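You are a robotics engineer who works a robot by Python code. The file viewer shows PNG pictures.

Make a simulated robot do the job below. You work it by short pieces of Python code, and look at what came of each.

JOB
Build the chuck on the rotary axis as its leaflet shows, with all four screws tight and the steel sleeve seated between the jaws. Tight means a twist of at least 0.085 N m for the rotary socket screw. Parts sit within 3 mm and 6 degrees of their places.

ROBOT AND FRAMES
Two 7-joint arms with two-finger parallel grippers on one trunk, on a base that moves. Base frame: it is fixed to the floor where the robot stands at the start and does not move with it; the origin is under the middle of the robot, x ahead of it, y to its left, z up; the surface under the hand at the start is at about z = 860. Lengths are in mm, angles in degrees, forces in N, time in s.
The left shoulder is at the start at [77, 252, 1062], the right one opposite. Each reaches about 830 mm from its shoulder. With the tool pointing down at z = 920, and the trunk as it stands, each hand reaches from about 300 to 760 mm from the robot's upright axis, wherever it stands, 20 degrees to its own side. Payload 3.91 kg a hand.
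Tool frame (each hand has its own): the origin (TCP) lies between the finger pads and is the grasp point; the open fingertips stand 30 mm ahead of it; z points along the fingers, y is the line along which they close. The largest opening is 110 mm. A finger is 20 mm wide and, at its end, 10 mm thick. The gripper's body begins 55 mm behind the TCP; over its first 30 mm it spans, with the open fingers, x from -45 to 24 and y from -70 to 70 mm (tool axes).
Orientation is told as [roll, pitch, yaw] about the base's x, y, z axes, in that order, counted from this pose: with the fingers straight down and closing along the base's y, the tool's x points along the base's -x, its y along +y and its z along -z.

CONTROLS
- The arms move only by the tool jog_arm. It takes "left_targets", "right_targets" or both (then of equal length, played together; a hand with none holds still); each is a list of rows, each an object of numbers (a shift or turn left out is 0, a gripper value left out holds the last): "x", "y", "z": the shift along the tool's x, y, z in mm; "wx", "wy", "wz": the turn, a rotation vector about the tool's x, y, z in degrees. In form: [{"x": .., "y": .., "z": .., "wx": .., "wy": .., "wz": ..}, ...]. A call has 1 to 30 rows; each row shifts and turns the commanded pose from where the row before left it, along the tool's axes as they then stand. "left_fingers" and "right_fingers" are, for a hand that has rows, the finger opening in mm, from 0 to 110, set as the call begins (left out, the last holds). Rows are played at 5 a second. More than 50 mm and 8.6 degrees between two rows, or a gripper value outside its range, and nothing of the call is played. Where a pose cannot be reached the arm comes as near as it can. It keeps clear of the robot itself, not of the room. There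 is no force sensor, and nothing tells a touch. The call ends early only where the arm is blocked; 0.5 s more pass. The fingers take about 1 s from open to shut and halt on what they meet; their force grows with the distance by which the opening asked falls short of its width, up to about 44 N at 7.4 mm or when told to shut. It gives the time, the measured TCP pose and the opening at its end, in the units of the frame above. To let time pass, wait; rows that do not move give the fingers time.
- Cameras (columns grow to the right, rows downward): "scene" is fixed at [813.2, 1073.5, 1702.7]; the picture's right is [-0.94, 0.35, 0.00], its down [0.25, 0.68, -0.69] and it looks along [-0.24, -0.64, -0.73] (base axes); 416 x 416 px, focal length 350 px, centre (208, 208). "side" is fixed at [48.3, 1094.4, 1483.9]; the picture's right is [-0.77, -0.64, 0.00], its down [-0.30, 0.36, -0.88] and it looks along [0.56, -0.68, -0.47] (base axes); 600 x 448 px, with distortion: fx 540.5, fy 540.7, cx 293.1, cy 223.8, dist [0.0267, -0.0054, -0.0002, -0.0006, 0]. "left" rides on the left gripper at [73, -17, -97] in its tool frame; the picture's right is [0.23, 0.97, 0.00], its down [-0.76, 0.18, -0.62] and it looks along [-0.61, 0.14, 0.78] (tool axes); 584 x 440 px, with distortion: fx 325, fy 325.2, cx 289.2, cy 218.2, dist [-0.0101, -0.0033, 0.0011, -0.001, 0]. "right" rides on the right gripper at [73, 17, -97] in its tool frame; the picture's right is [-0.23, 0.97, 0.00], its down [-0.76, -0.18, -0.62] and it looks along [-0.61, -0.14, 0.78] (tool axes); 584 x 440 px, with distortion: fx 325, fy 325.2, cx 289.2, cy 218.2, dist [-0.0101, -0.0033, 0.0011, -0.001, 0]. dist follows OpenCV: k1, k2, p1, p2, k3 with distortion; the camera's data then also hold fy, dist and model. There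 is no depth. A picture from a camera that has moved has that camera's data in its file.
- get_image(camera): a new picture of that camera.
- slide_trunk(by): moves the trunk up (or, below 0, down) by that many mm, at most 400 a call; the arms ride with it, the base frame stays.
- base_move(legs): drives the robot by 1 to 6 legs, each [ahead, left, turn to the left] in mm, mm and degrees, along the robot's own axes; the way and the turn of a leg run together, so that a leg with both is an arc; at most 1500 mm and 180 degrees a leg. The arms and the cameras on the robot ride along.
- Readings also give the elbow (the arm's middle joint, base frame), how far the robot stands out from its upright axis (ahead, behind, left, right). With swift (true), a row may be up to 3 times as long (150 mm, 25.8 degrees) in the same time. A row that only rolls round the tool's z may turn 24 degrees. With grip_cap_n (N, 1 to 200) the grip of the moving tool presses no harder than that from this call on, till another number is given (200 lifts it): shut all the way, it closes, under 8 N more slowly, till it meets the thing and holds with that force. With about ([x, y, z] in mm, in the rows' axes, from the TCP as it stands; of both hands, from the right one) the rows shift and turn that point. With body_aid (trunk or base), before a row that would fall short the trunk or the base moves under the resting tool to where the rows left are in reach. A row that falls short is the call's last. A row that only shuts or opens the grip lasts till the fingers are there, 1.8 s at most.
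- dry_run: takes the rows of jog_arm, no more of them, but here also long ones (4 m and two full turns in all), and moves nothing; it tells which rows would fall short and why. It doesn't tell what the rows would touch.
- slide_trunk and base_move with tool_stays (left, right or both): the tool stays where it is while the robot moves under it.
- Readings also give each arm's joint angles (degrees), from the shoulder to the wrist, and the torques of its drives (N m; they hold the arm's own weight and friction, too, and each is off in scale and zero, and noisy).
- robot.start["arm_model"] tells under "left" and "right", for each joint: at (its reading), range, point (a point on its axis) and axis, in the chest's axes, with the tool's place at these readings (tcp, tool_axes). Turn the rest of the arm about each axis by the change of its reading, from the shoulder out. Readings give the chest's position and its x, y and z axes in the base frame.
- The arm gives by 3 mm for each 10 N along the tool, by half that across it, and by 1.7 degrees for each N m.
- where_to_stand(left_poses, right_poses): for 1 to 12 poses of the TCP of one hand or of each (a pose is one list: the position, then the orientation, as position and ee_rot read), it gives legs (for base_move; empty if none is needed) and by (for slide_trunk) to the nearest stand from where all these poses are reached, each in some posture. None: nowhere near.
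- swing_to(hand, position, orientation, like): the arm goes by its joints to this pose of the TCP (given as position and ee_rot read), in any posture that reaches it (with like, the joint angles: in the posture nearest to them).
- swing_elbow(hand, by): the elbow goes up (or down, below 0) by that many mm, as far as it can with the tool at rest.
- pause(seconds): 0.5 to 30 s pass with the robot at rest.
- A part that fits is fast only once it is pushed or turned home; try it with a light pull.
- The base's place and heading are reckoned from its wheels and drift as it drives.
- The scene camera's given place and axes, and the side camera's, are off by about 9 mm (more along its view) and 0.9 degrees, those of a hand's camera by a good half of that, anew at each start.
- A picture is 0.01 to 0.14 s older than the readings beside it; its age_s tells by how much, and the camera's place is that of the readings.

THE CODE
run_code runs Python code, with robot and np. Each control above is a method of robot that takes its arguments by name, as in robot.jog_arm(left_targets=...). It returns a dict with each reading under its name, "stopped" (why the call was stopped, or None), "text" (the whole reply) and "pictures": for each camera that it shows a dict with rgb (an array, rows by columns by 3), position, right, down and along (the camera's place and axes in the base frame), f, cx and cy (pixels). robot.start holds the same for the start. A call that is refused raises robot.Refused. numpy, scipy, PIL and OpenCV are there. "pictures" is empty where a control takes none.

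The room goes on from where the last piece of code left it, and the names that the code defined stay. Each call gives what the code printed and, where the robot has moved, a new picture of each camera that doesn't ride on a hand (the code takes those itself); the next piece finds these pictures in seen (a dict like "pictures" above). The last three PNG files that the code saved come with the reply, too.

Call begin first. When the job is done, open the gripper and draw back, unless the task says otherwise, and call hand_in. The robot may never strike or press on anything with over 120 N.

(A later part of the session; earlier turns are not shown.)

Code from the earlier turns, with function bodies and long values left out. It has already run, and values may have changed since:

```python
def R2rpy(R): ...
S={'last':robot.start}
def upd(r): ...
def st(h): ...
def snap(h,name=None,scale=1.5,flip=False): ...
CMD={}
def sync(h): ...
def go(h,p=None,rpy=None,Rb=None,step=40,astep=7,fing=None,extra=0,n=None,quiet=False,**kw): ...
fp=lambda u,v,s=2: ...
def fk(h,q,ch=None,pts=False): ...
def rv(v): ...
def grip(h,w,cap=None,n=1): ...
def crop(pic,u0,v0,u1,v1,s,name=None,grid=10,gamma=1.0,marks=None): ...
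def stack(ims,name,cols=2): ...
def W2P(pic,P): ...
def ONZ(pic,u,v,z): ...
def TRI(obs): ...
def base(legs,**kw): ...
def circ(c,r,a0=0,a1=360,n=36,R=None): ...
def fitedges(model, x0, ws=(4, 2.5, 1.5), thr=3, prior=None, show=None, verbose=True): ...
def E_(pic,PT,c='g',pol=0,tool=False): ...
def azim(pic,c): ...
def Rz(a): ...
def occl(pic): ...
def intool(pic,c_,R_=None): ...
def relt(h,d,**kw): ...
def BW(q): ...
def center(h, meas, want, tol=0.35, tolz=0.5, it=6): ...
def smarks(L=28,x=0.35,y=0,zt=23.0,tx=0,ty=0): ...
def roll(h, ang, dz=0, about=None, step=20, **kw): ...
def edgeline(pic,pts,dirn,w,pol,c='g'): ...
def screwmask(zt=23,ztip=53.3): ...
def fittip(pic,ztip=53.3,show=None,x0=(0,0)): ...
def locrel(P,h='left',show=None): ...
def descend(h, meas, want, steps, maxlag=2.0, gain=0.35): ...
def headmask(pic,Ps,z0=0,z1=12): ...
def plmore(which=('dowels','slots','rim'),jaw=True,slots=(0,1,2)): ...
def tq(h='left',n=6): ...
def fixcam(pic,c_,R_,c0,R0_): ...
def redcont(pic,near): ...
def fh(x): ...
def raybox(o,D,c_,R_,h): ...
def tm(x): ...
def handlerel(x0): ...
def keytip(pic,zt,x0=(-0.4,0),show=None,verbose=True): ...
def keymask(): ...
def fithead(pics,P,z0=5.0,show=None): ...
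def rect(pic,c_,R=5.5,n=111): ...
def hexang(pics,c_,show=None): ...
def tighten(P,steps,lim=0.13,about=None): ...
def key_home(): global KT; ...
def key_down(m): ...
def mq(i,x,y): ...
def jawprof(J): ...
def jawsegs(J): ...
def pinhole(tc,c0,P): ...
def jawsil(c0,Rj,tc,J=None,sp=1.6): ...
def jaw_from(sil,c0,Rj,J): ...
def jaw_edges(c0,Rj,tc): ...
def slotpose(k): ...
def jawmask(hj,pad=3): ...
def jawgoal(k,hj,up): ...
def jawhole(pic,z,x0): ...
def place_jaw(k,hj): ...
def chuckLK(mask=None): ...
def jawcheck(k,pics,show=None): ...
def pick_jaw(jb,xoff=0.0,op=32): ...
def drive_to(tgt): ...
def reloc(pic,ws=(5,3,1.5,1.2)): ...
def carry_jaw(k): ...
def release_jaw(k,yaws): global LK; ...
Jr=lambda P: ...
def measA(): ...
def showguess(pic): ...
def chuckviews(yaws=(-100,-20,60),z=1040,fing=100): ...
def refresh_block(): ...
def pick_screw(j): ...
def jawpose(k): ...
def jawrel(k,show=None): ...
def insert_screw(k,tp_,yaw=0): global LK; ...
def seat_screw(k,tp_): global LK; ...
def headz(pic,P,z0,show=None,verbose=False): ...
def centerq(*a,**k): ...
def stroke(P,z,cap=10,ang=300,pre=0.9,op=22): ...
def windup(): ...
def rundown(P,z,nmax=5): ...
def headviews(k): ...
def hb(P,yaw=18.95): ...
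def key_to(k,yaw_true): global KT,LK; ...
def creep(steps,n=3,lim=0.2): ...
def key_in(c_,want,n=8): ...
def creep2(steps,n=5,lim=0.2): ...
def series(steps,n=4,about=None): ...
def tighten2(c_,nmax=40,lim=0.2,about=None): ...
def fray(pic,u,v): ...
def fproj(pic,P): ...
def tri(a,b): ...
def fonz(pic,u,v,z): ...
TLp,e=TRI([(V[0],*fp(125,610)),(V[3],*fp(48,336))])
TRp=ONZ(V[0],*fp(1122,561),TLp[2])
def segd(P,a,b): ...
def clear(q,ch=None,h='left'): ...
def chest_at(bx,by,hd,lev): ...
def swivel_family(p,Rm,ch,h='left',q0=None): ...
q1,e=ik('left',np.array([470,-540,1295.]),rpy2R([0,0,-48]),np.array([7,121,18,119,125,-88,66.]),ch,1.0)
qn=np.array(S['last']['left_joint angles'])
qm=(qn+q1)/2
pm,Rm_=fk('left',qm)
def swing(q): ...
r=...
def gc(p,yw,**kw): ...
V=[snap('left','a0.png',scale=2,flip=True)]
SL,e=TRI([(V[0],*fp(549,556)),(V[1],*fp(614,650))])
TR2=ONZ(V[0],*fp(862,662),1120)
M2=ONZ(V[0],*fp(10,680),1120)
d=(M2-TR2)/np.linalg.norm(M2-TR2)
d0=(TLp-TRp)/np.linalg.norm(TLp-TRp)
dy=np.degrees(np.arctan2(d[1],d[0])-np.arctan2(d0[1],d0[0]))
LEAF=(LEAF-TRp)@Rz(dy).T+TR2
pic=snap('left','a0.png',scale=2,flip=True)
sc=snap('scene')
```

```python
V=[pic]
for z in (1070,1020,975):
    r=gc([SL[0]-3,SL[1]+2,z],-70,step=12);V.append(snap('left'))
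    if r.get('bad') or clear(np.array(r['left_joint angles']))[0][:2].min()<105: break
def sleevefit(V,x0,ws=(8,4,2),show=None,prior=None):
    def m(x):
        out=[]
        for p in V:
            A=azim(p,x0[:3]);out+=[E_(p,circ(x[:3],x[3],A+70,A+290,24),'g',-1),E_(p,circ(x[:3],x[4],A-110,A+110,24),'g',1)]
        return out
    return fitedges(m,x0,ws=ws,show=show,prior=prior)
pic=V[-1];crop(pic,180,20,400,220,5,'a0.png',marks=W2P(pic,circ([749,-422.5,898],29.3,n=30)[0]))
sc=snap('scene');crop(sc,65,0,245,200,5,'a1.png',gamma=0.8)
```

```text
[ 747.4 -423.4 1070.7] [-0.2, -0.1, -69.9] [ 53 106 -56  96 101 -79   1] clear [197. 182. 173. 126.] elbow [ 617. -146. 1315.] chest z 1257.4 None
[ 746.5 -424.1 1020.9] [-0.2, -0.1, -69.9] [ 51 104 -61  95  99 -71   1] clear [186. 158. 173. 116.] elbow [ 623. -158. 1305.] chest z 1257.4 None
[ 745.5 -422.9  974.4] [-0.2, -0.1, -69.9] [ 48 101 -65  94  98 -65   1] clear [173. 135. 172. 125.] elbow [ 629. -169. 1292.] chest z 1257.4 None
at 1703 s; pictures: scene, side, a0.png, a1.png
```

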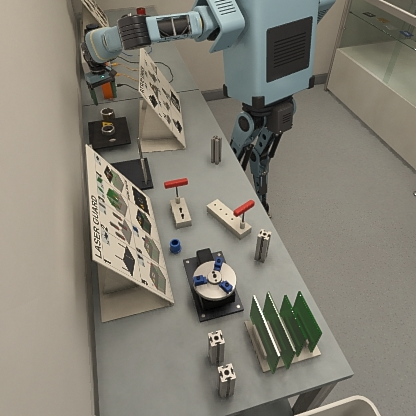

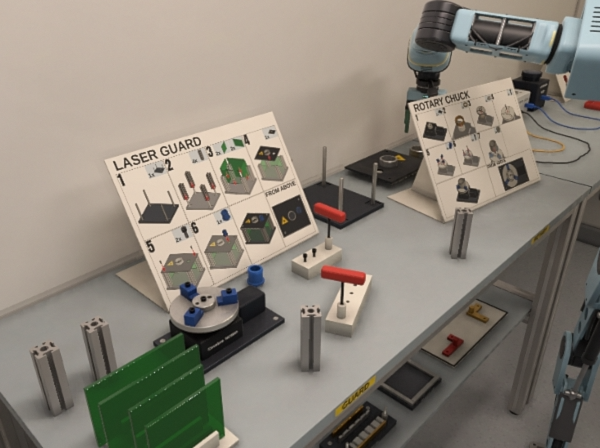

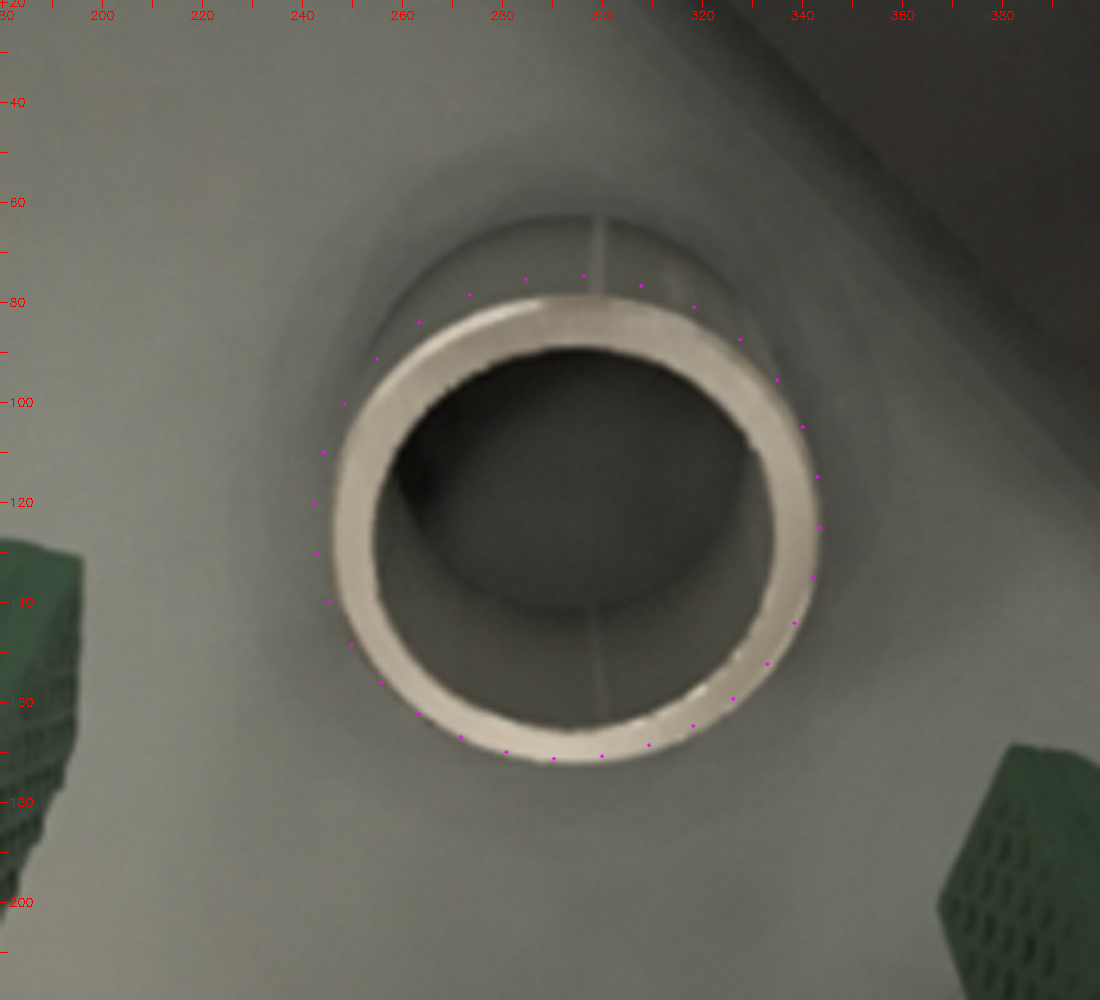

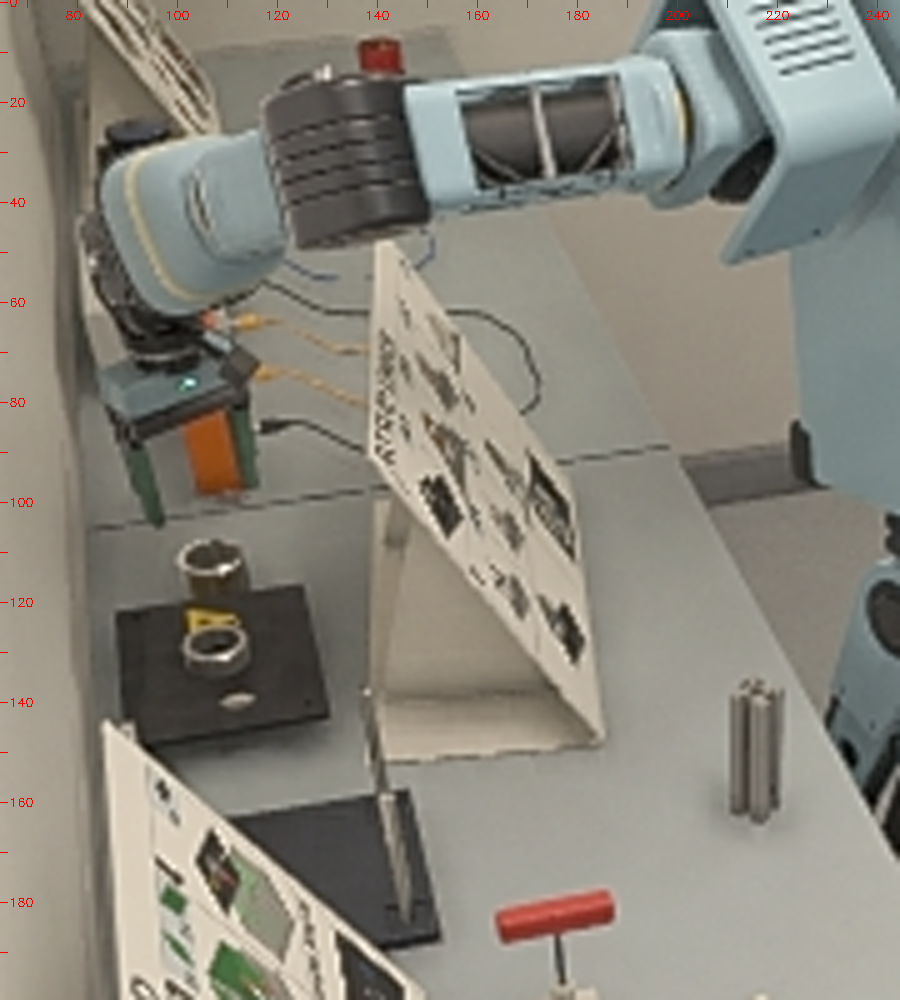

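```python
def sleeve_edges(p,c,Ro,Ri,H,Rr=None,tool=False,A=None):
    c=np.array(c,float);ax=np.array([0,0,1.]) if Rr is None else Rr[:,2]
    A=azim(p,c) if A is None else A
    return [E_(p,circ(c,Ro,0,360,40,Rr),'g',-1,tool),E_(p,circ(c,Ri,0,360,36,Rr),'g',1,tool),
            E_(p,circ(c-ax*H,Ro,A-45,A+45,12,Rr),'g',0,tool),E_(p,circ(c-ax*H,Ri,A+130,A+230,12,Rr),'g',1,tool)]
x=fitedges(lambda x:sum([sleeve_edges(p,x[:3],x[3],x[4],36)[:2] for p in V],[]),[749.5,-423.5,896,28.6,23.6],ws=(5,3,1.5),show='a0.png')
x2=fitedges(lambda y:sleeve_edges(V[-1],y[:3],x[3],y[3],y[4]),[*x[:3],x[4],36],ws=(5,3,1.5),show='a1.png')
print('bottom z',x2[2]-x2[4])
r=upd(robot.swing_elbow(hand='left',by=45));print(r['stopped'],r['left_joint angles'],r['left_elbow'],clear(np.array(r['left_joint angles']))[0],r['left_position'])
```

```text
fit [ 751.53 -424.8   893.42   29.32   24.02] n 300 med 0.36 inl 0.7
fit [ 751.32 -424.54  894.45   23.96   33.1 ] n 90 med 0.18 inl 0.79
bottom z 861.3456676344073
None [19.2, 106.6, -44.8, 94.1, 107.1, -55.9, -1.1] [625.6, -195.7, 1327.5] [204. 149. 172. 125.] [745.6, -424.0, 976.5]
at 1705 s; pictures: scene, side, a0.png, a1.png
```

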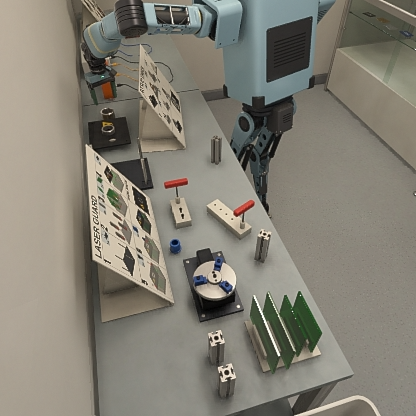

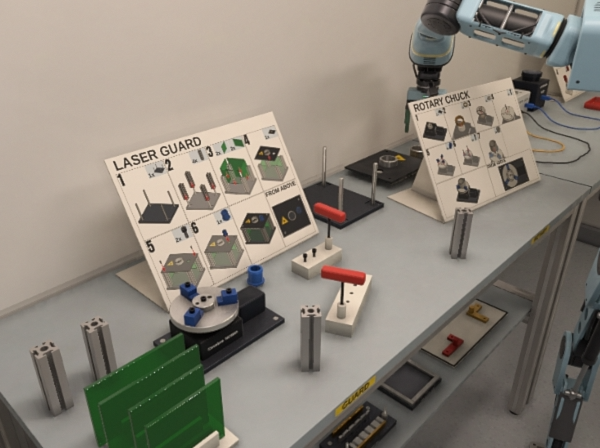

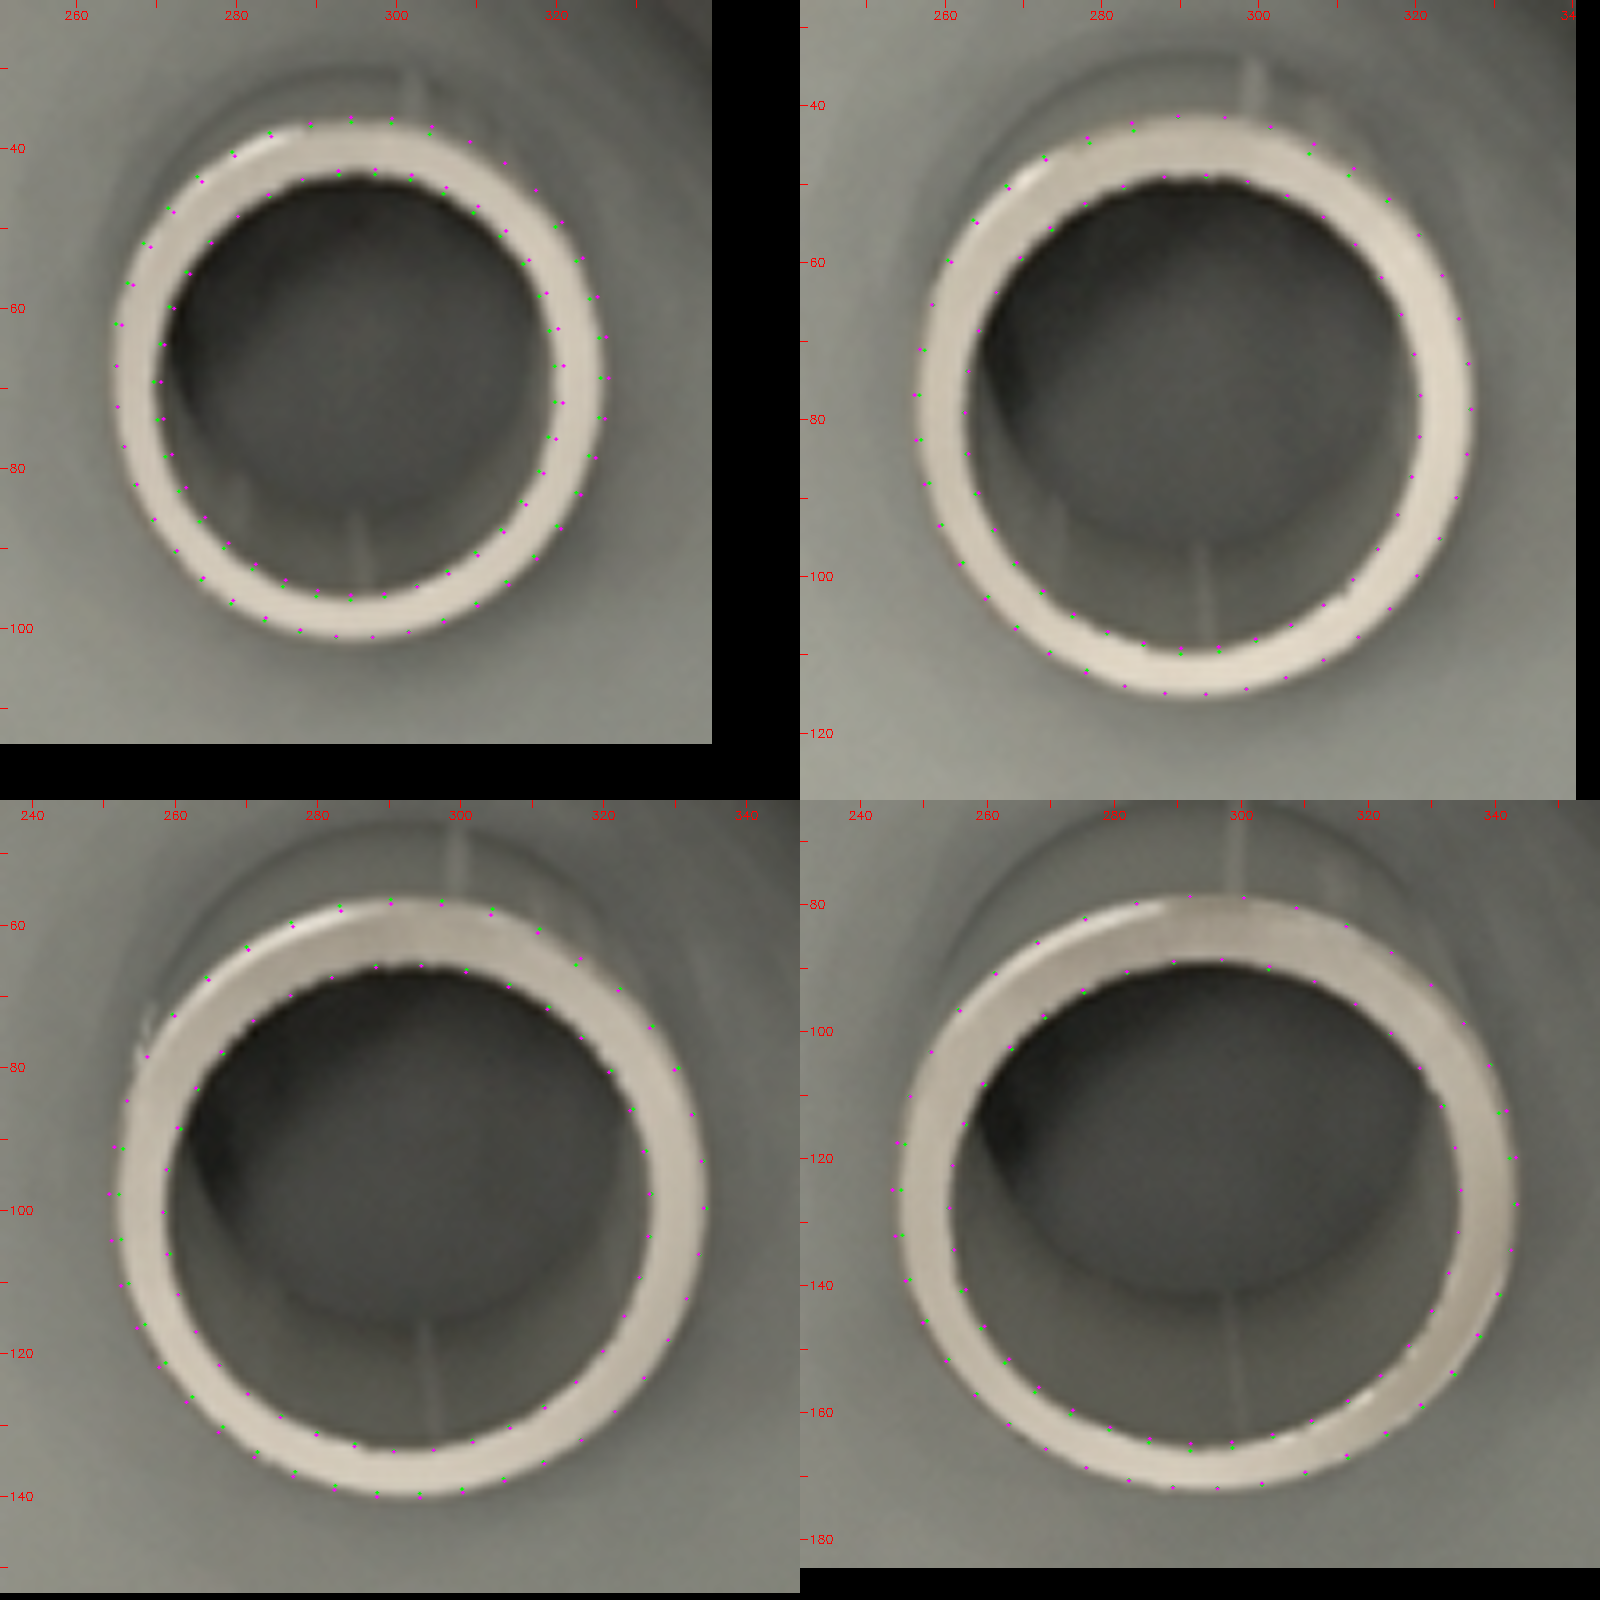

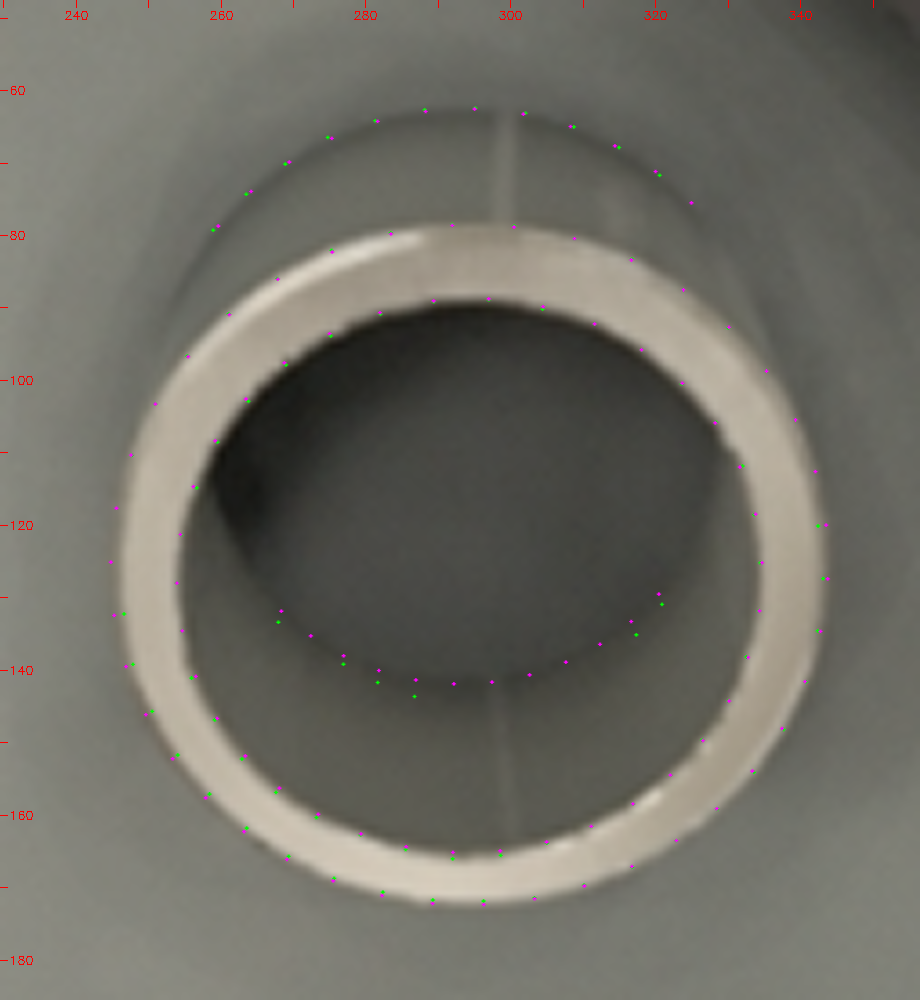

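```python
SLc=np.array([751.4,-424.7,894.3]);SRo,SRi,SH=29.35,24.0,34.0
def sleeverel(show=None):
    global SLc
    pic=snap('left');oc=occl(pic)
    def m(x):
        out=[]
        for p,uv,uv2,c,pol in sleeve_edges(pic,x,SRo,SRi,SH)[:2]:
            out.append((p,uv,uv2,c,pol))
        return out
    x=fitedges(m,SLc,ws=(4,2.5,1.5),show=show,verbose=False,prior=[3,3,1]);pic['sl']=x
    return pic,intool(pic,x)
gc([SLc[0]+2,SLc[1],950],-70,step=8)
pic,m=center('left',sleeverel,[0,0,40],tol=0.8,tolz=1.5,it=3);print(pic['sl'],clear(np.array(S['last']['left_joint angles']))[0]);SLc=pic['sl']
relt('left',[m[0],m[1],m[2]-15],step=6,quiet=True)
pic,m=sleeverel('a0.png');print(m,clear(np.array(S['last']['left_joint angles']))[0]);st('left')
sc=snap('scene');crop(sc,65,0,245,200,5,'a1.png',gamma=0.8)
```

```text
[ 752.5 -425.7  951. ] [-0.2, -0.1, -69.9] [ 18 103 -44  91 105 -55  -1] clear [185. 136. 178. 141.] elbow [ 634. -194. 1306.] chest z 1255.0 None
  m [ 0.97  0.56 56.55]
  m [ 0.8  -0.34 39.82]
  m [ 0.06  0.09 40.79]
[ 751.66 -425.02  894.  ] [175. 127. 177. 149.]
[ 0.14 -0.68 14.76] [156. 112. 179. 163.]
left [752.6, -423.2, 909.1] [-0.2, -0.1, -69.9] grip 84.0 J [16.4, 97.4, -44.5, 88.0, 100.8, -53.4, -0.8] t 1709.0
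at 1709 s; pictures: scene, side, a0.png, a1.png
```

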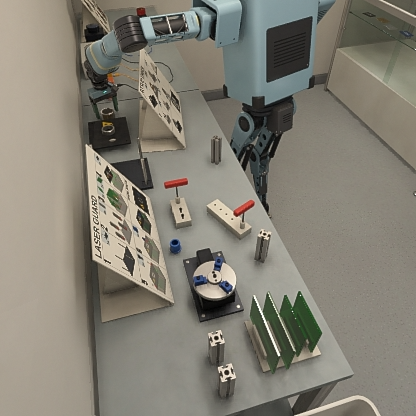

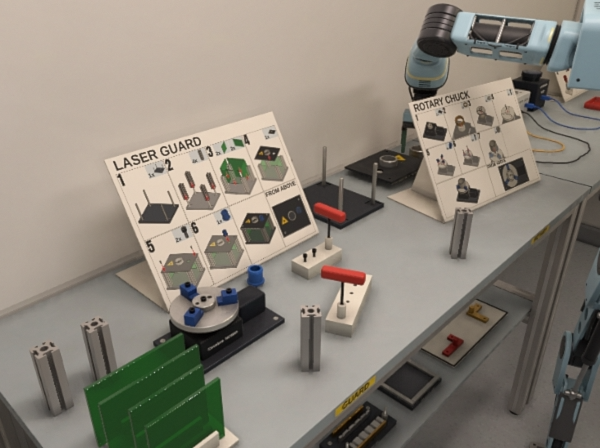

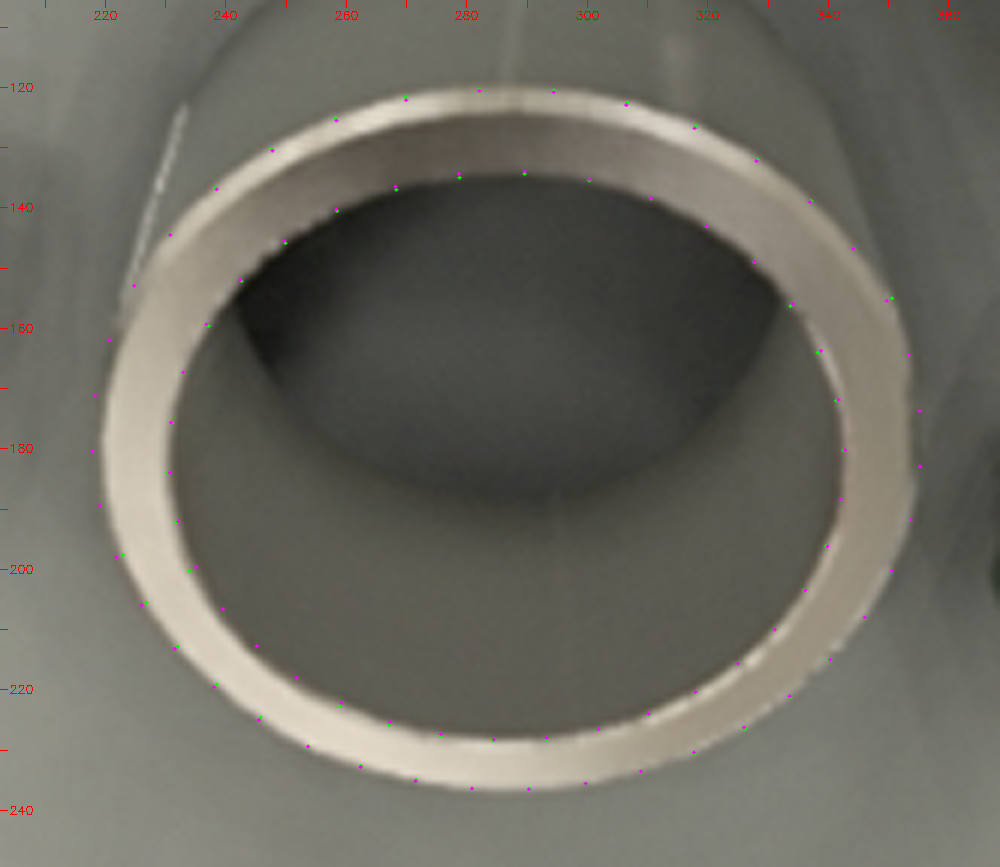

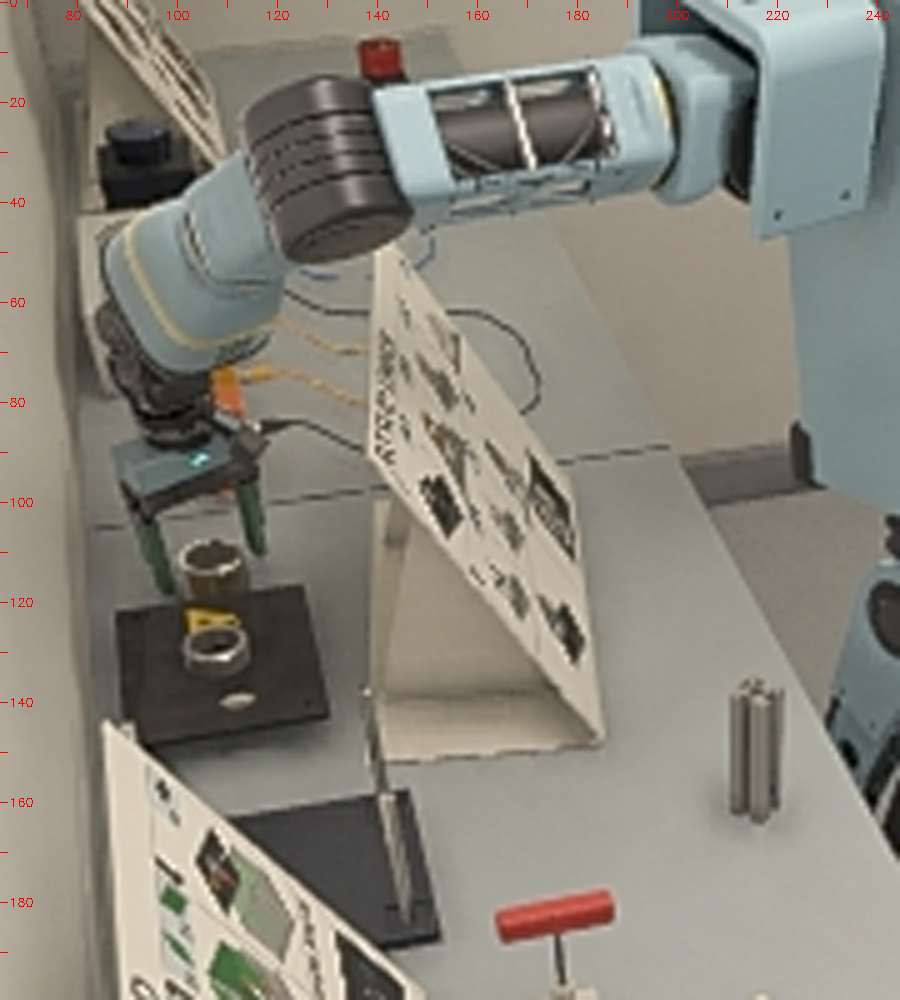

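```python
grip('left',66,cap=30)
g=grip('left',0,cap=35);print('grip',g)
pic0=snap('left')
gc(CMD['left'][0]+[0,0,12],-70,step=3)
gc(CMD['left'][0]+[-2,0,40],-70,step=8)
pic=snap('left');print(S['last']['left_grip_width'])
stack([crop(p,170,60,410,270,3.5) for p in (pic0,pic)],'a0.png',2)
```

```text
grip 58.1
[ 751.4 -424.   920.8] [-0.2, -0.2, -69.9] [ 17  99 -45  89 102 -54  -1] clear [165. 119. 177. 156.] elbow [ 636. -202. 1286.] chest z 1255.0 None
[ 749.3 -423.4  960.3] [-0.2, -0.2, -69.9] [ 19 105 -45  93 106 -55  -1] clear [194. 141. 174. 134.] elbow [ 629. -193. 1320.] chest z 1255.0 None
58.1
at 1714 s; pictures: scene, side, a0.png
```

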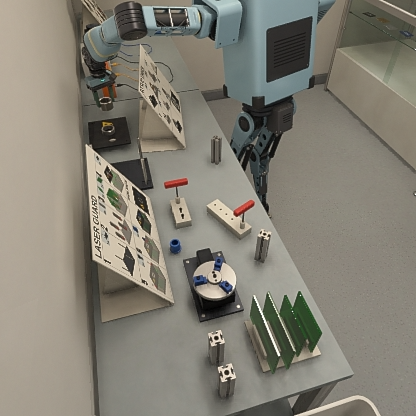

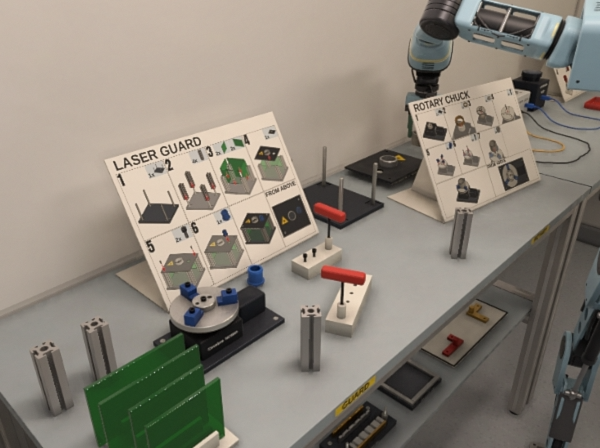

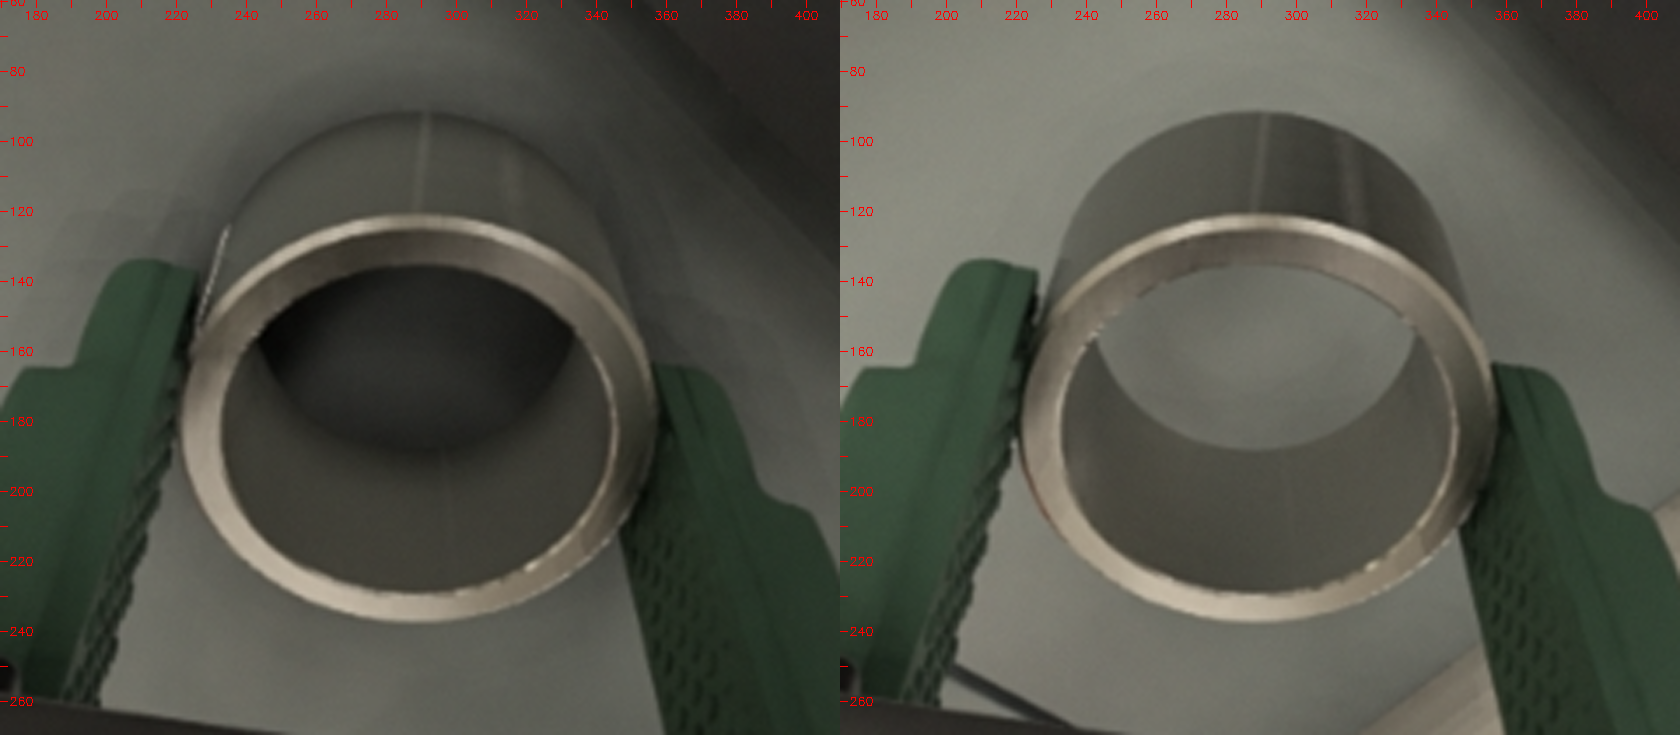

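```python
def heldsleeve(p,x0,show='a0.png',free=False,ws=(4,2.5,1.5)):
    def m(x):
        Rr=rv([x[3],x[4],0])@np.diag([1,-1,-1.]);c0=np.array(x[:3]);Ro,Ri,H=(SRo,x[5],x[6]) if free else (SRo,SRi,SH);c1=c0-Rr[:,2]*H;A=13;ch_=0.6
        return [E_(p,circ(c0-Rr[:,2]*ch_,Ro,A-45,A+45,12,Rr),'g',-1,1),E_(p,circ(c0,Ro-ch_,A+125,A+235,14,Rr),'g',-1,1),
                E_(p,circ(c0-Rr[:,2]*ch_,Ri,A+95,A+265,20,Rr),'g',1,1),
                E_(p,circ(c1+Rr[:,2]*ch_,Ro,A-60,A+60,16,Rr),'g',0,1),E_(p,circ(c1+Rr[:,2]*ch_,Ri,A+115,A+245,16,Rr),'g',0,1)]
    return fitedges(m,x0,show=show,ws=ws,prior=[5,5,5,2,2]+([2,3] if free else []))
xs=heldsleeve(pic,[0,0,14.8,0,0,24,34],free=True)
for z in (1030,1110,1190,1260): gc([742,-420,z],-70,step=15)
gc([620,-440,1280],-55,step=20)
gc([470,-540,1295],-48,step=20);print(S['last']['left_grip_width'])
```

```text
fit [-0.18  0.13 14.58 -0.26 -0.84 24.22 37.04] n 78 med 0.14 inl 0.91
[ 740.2 -421.6 1030.2] [-0.2, -0.1, -69.9] [ 23 113 -45  98 112 -60  -2] clear [235. 180. 166. 109.] elbow [ 613. -181. 1368.] chest z 1255.0 None
[ 740.3 -421.6 1111.3] [-0.2, -0.1, -69.9] [ 26 120 -40  97 118 -68  -5] clear [265. 234. 166. 139.] elbow [ 595. -167. 1404.] chest z 1255.5 None
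[ 741.4 -420.2 1190.2] [-0.1, -0.1, -69.9] [ 27 124 -34  93 123 -78  -8] clear [286. 288. 178. 198.] elbow [ 579. -162. 1428.] chest z 1257.5 None
[ 739.1 -421.7 1260.1] [-0.2, -0.1, -69.9] [ 25 128 -26  87 127 -87 -10] clear [296. 329. 217. 261.] elbow [ 566. -171. 1444.] chest z 1256.5 None
[ 619.4 -442.2 1280.5] [0.1, 0.2, -55.1] [ 32 131 -17 108 129 -88  26] clear [308. 346. 169. 258.] elbow [ 548. -141. 1462.] chest z 1257.3 None
[ 468.9 -540.5 1296.1] [0.0, 0.4, -48.4] [  6 133  20 112 136 -86  60] clear [307. 371. 193. 305.] elbow [ 545. -242. 1488.] chest z 1256.8 None
58.1
at 1725 s; pictures: scene, side, a0.png
```

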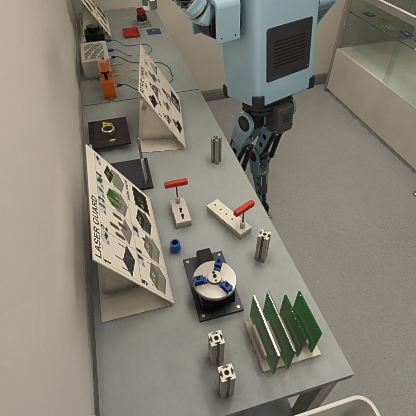

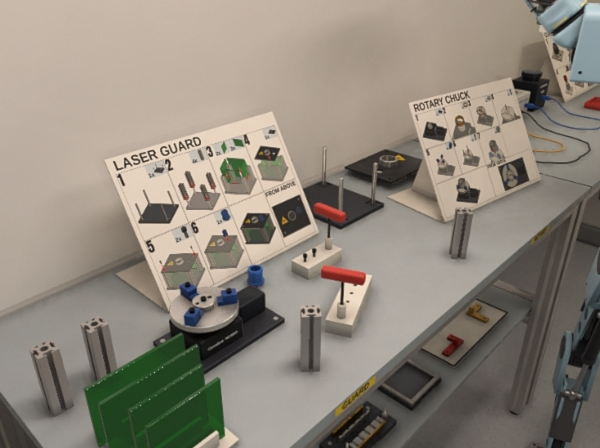

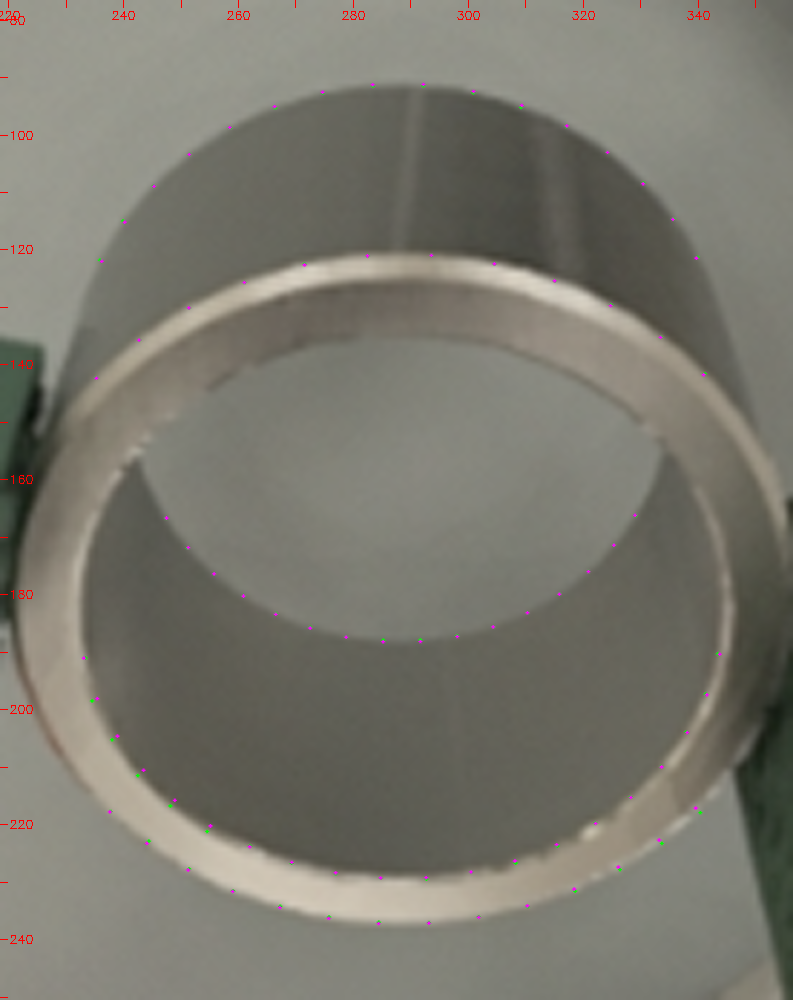

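```python
drive_to([-130,-250])
base([[0,0,78]])
st('left');qn2=np.array(S['last']['left_joint angles'])
qa=qn2+(qn-qn2)/3;qb=qn2+(qn-qn2)*2/3
for q in (qa,qb,qn): print(np.round(q),np.round(fk('left',q)[0]),R2rpy(fk('left',q)[1]))
for q in (qa,qb,qn):
    r=swing(q)
    if r['left_grip_width']<55: break
pic=snap('left');xs2=heldsleeve(pic,xs,free=True)
```

```text
None [-128.1, -250.9, -78.1] 1727.1 []
None [-130.5, -256.1, 2.7] 1730.7 []
left [179.5, 114.0, 1296.0] [0.0, 0.1, 33.2] grip 58.1 J [5.8, 133.3, 20.3, 112.6, 135.5, -85.6, 60.2] t 1730.7
[ 47. 105. -16. 111. 130. -92.  65.] [ 142.  202. 1258.] [-21.87  11.    45.27]
[ 89.  76. -52. 110. 124. -99.  70.] [ 200.  106. 1233.] [-27.03  15.55  26.18]
[ 130.   48.  -88.  108.  119. -106.   75.] [ 225.  -11. 1290.] [-0.11  0.31 12.87]
None
left [141.6, 201.8, 1259.6] [-21.7, 11.0, 45.4] grip 58.1 J [47.1, 104.8, -15.8, 111.2, 129.9, -92.5, 65.4] t 1733.7
[-172.9, 320.4, 1330.8] [-139.3, -254.6, 1257.2] [-130.5, -256.0, 2.6]
None
left [198.7, 105.2, 1233.7] [-26.9, 15.4, 26.3] grip 58.1 J [87.7, 76.1, -51.1, 110.1, 124.1, -99.3, 70.7] t 1735.9
[-46.4, 320.0, 1252.1] [-139.2, -254.6, 1257.4] [-130.5, -256.0, 2.6]
None
left [224.8, -10.0, 1289.7] [-0.4, 0.3, 12.8] grip 58.1 J [127.1, 47.8, -85.0, 108.3, 117.7, -107.4, 75.9] t 1738.8
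[69.4, 232.0, 1373.6] [-139.4, -254.7, 1257.3] [-130.5, -256.1, 2.6]
fit [-1.04  0.07 15.9  -0.6  -1.09 25.09 38.89] n 62 med 0.16 inl 0.89
at 1739 s; pictures: scene, side, a0.png
```

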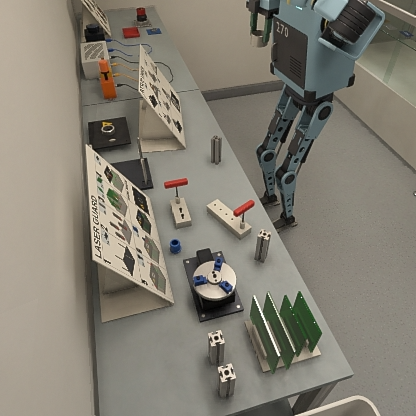

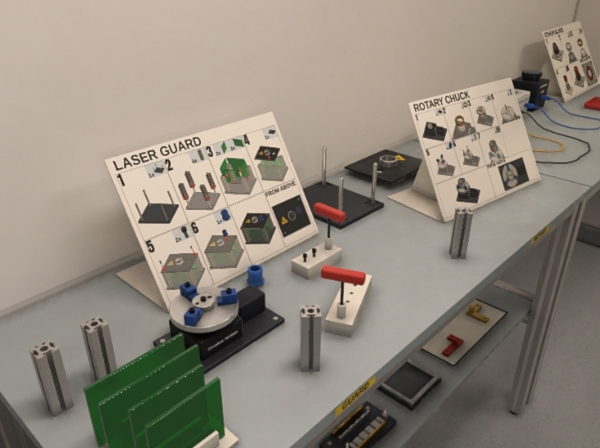

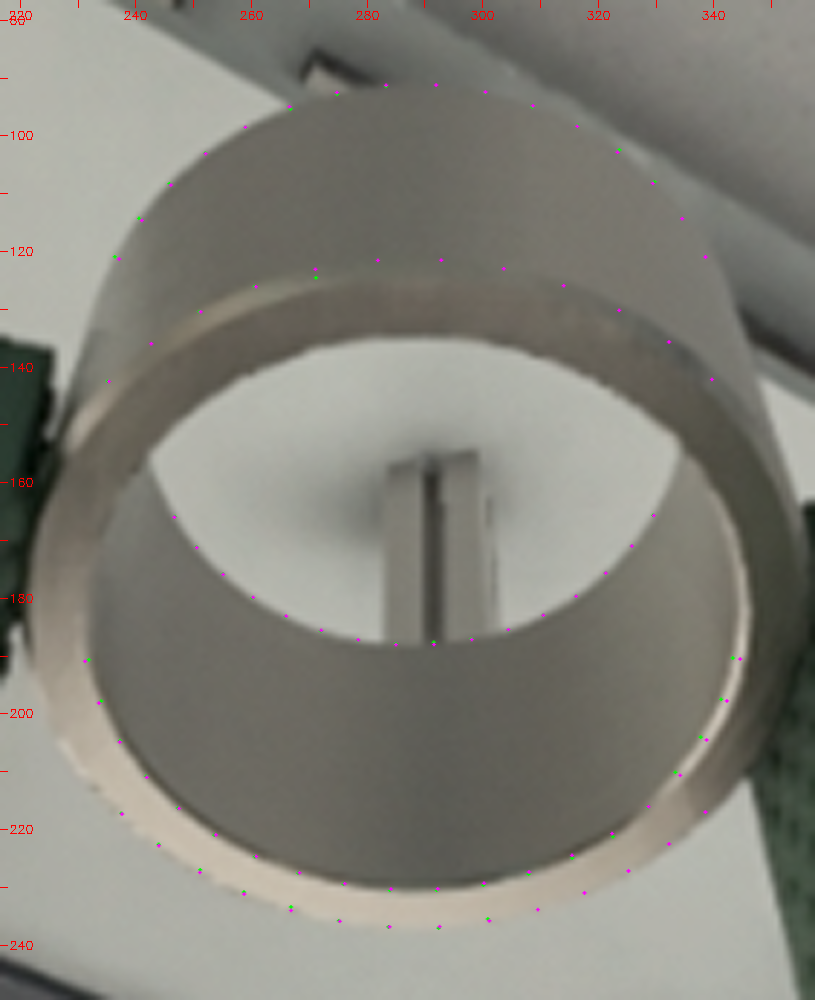

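```python
b_=np.array(S['last']['robot x, y, heading']);base([[0,0,float(-b_[2])]])
drive_to([0,332]);drive_to([85,332])
r=upd(robot.slide_trunk(by=-150));sync('left');sync('right');print(r['stopped']);st('left');st('right')
go('left',[540,560,1130],[0,0,0],step=25)
pic=snap('left');showguess(pic);snap('left','a1.png',scale=2)
```

```text
None [-131.9, -255.1, 0.4] 1739.8 []
None [0.5, 339.6, 0.5] 1745.9 []
None [81.4, 327.6, 0.2] 1747.6 []
None
left [445.4, 556.9, 1142.1] [-0.4, 0.3, 10.3] grip 58.1 J [139.5, 49.5, -66.5, 118.6, 122.6, -115.1, 89.5] t 1750.0
right [413.0, 30.6, 1170.1] [0.4, 0.0, 0.3] grip 109.7 J [161.5, 64.0, -84.8, 119.8, 130.2, -115.0, 66.2] t 1750.0
left [ 539.5  559.3 1130.4] [0.0, -0.2, 0.1] err [-0.5 -0.7  0.4] [ 0.  -0.2  0.1] g 58.1 J [ 147   45  -85  102  114 -109   62] elb [ 378  794 1207]
at 1751 s; pictures: scene, side, a0.png, a1.png
```

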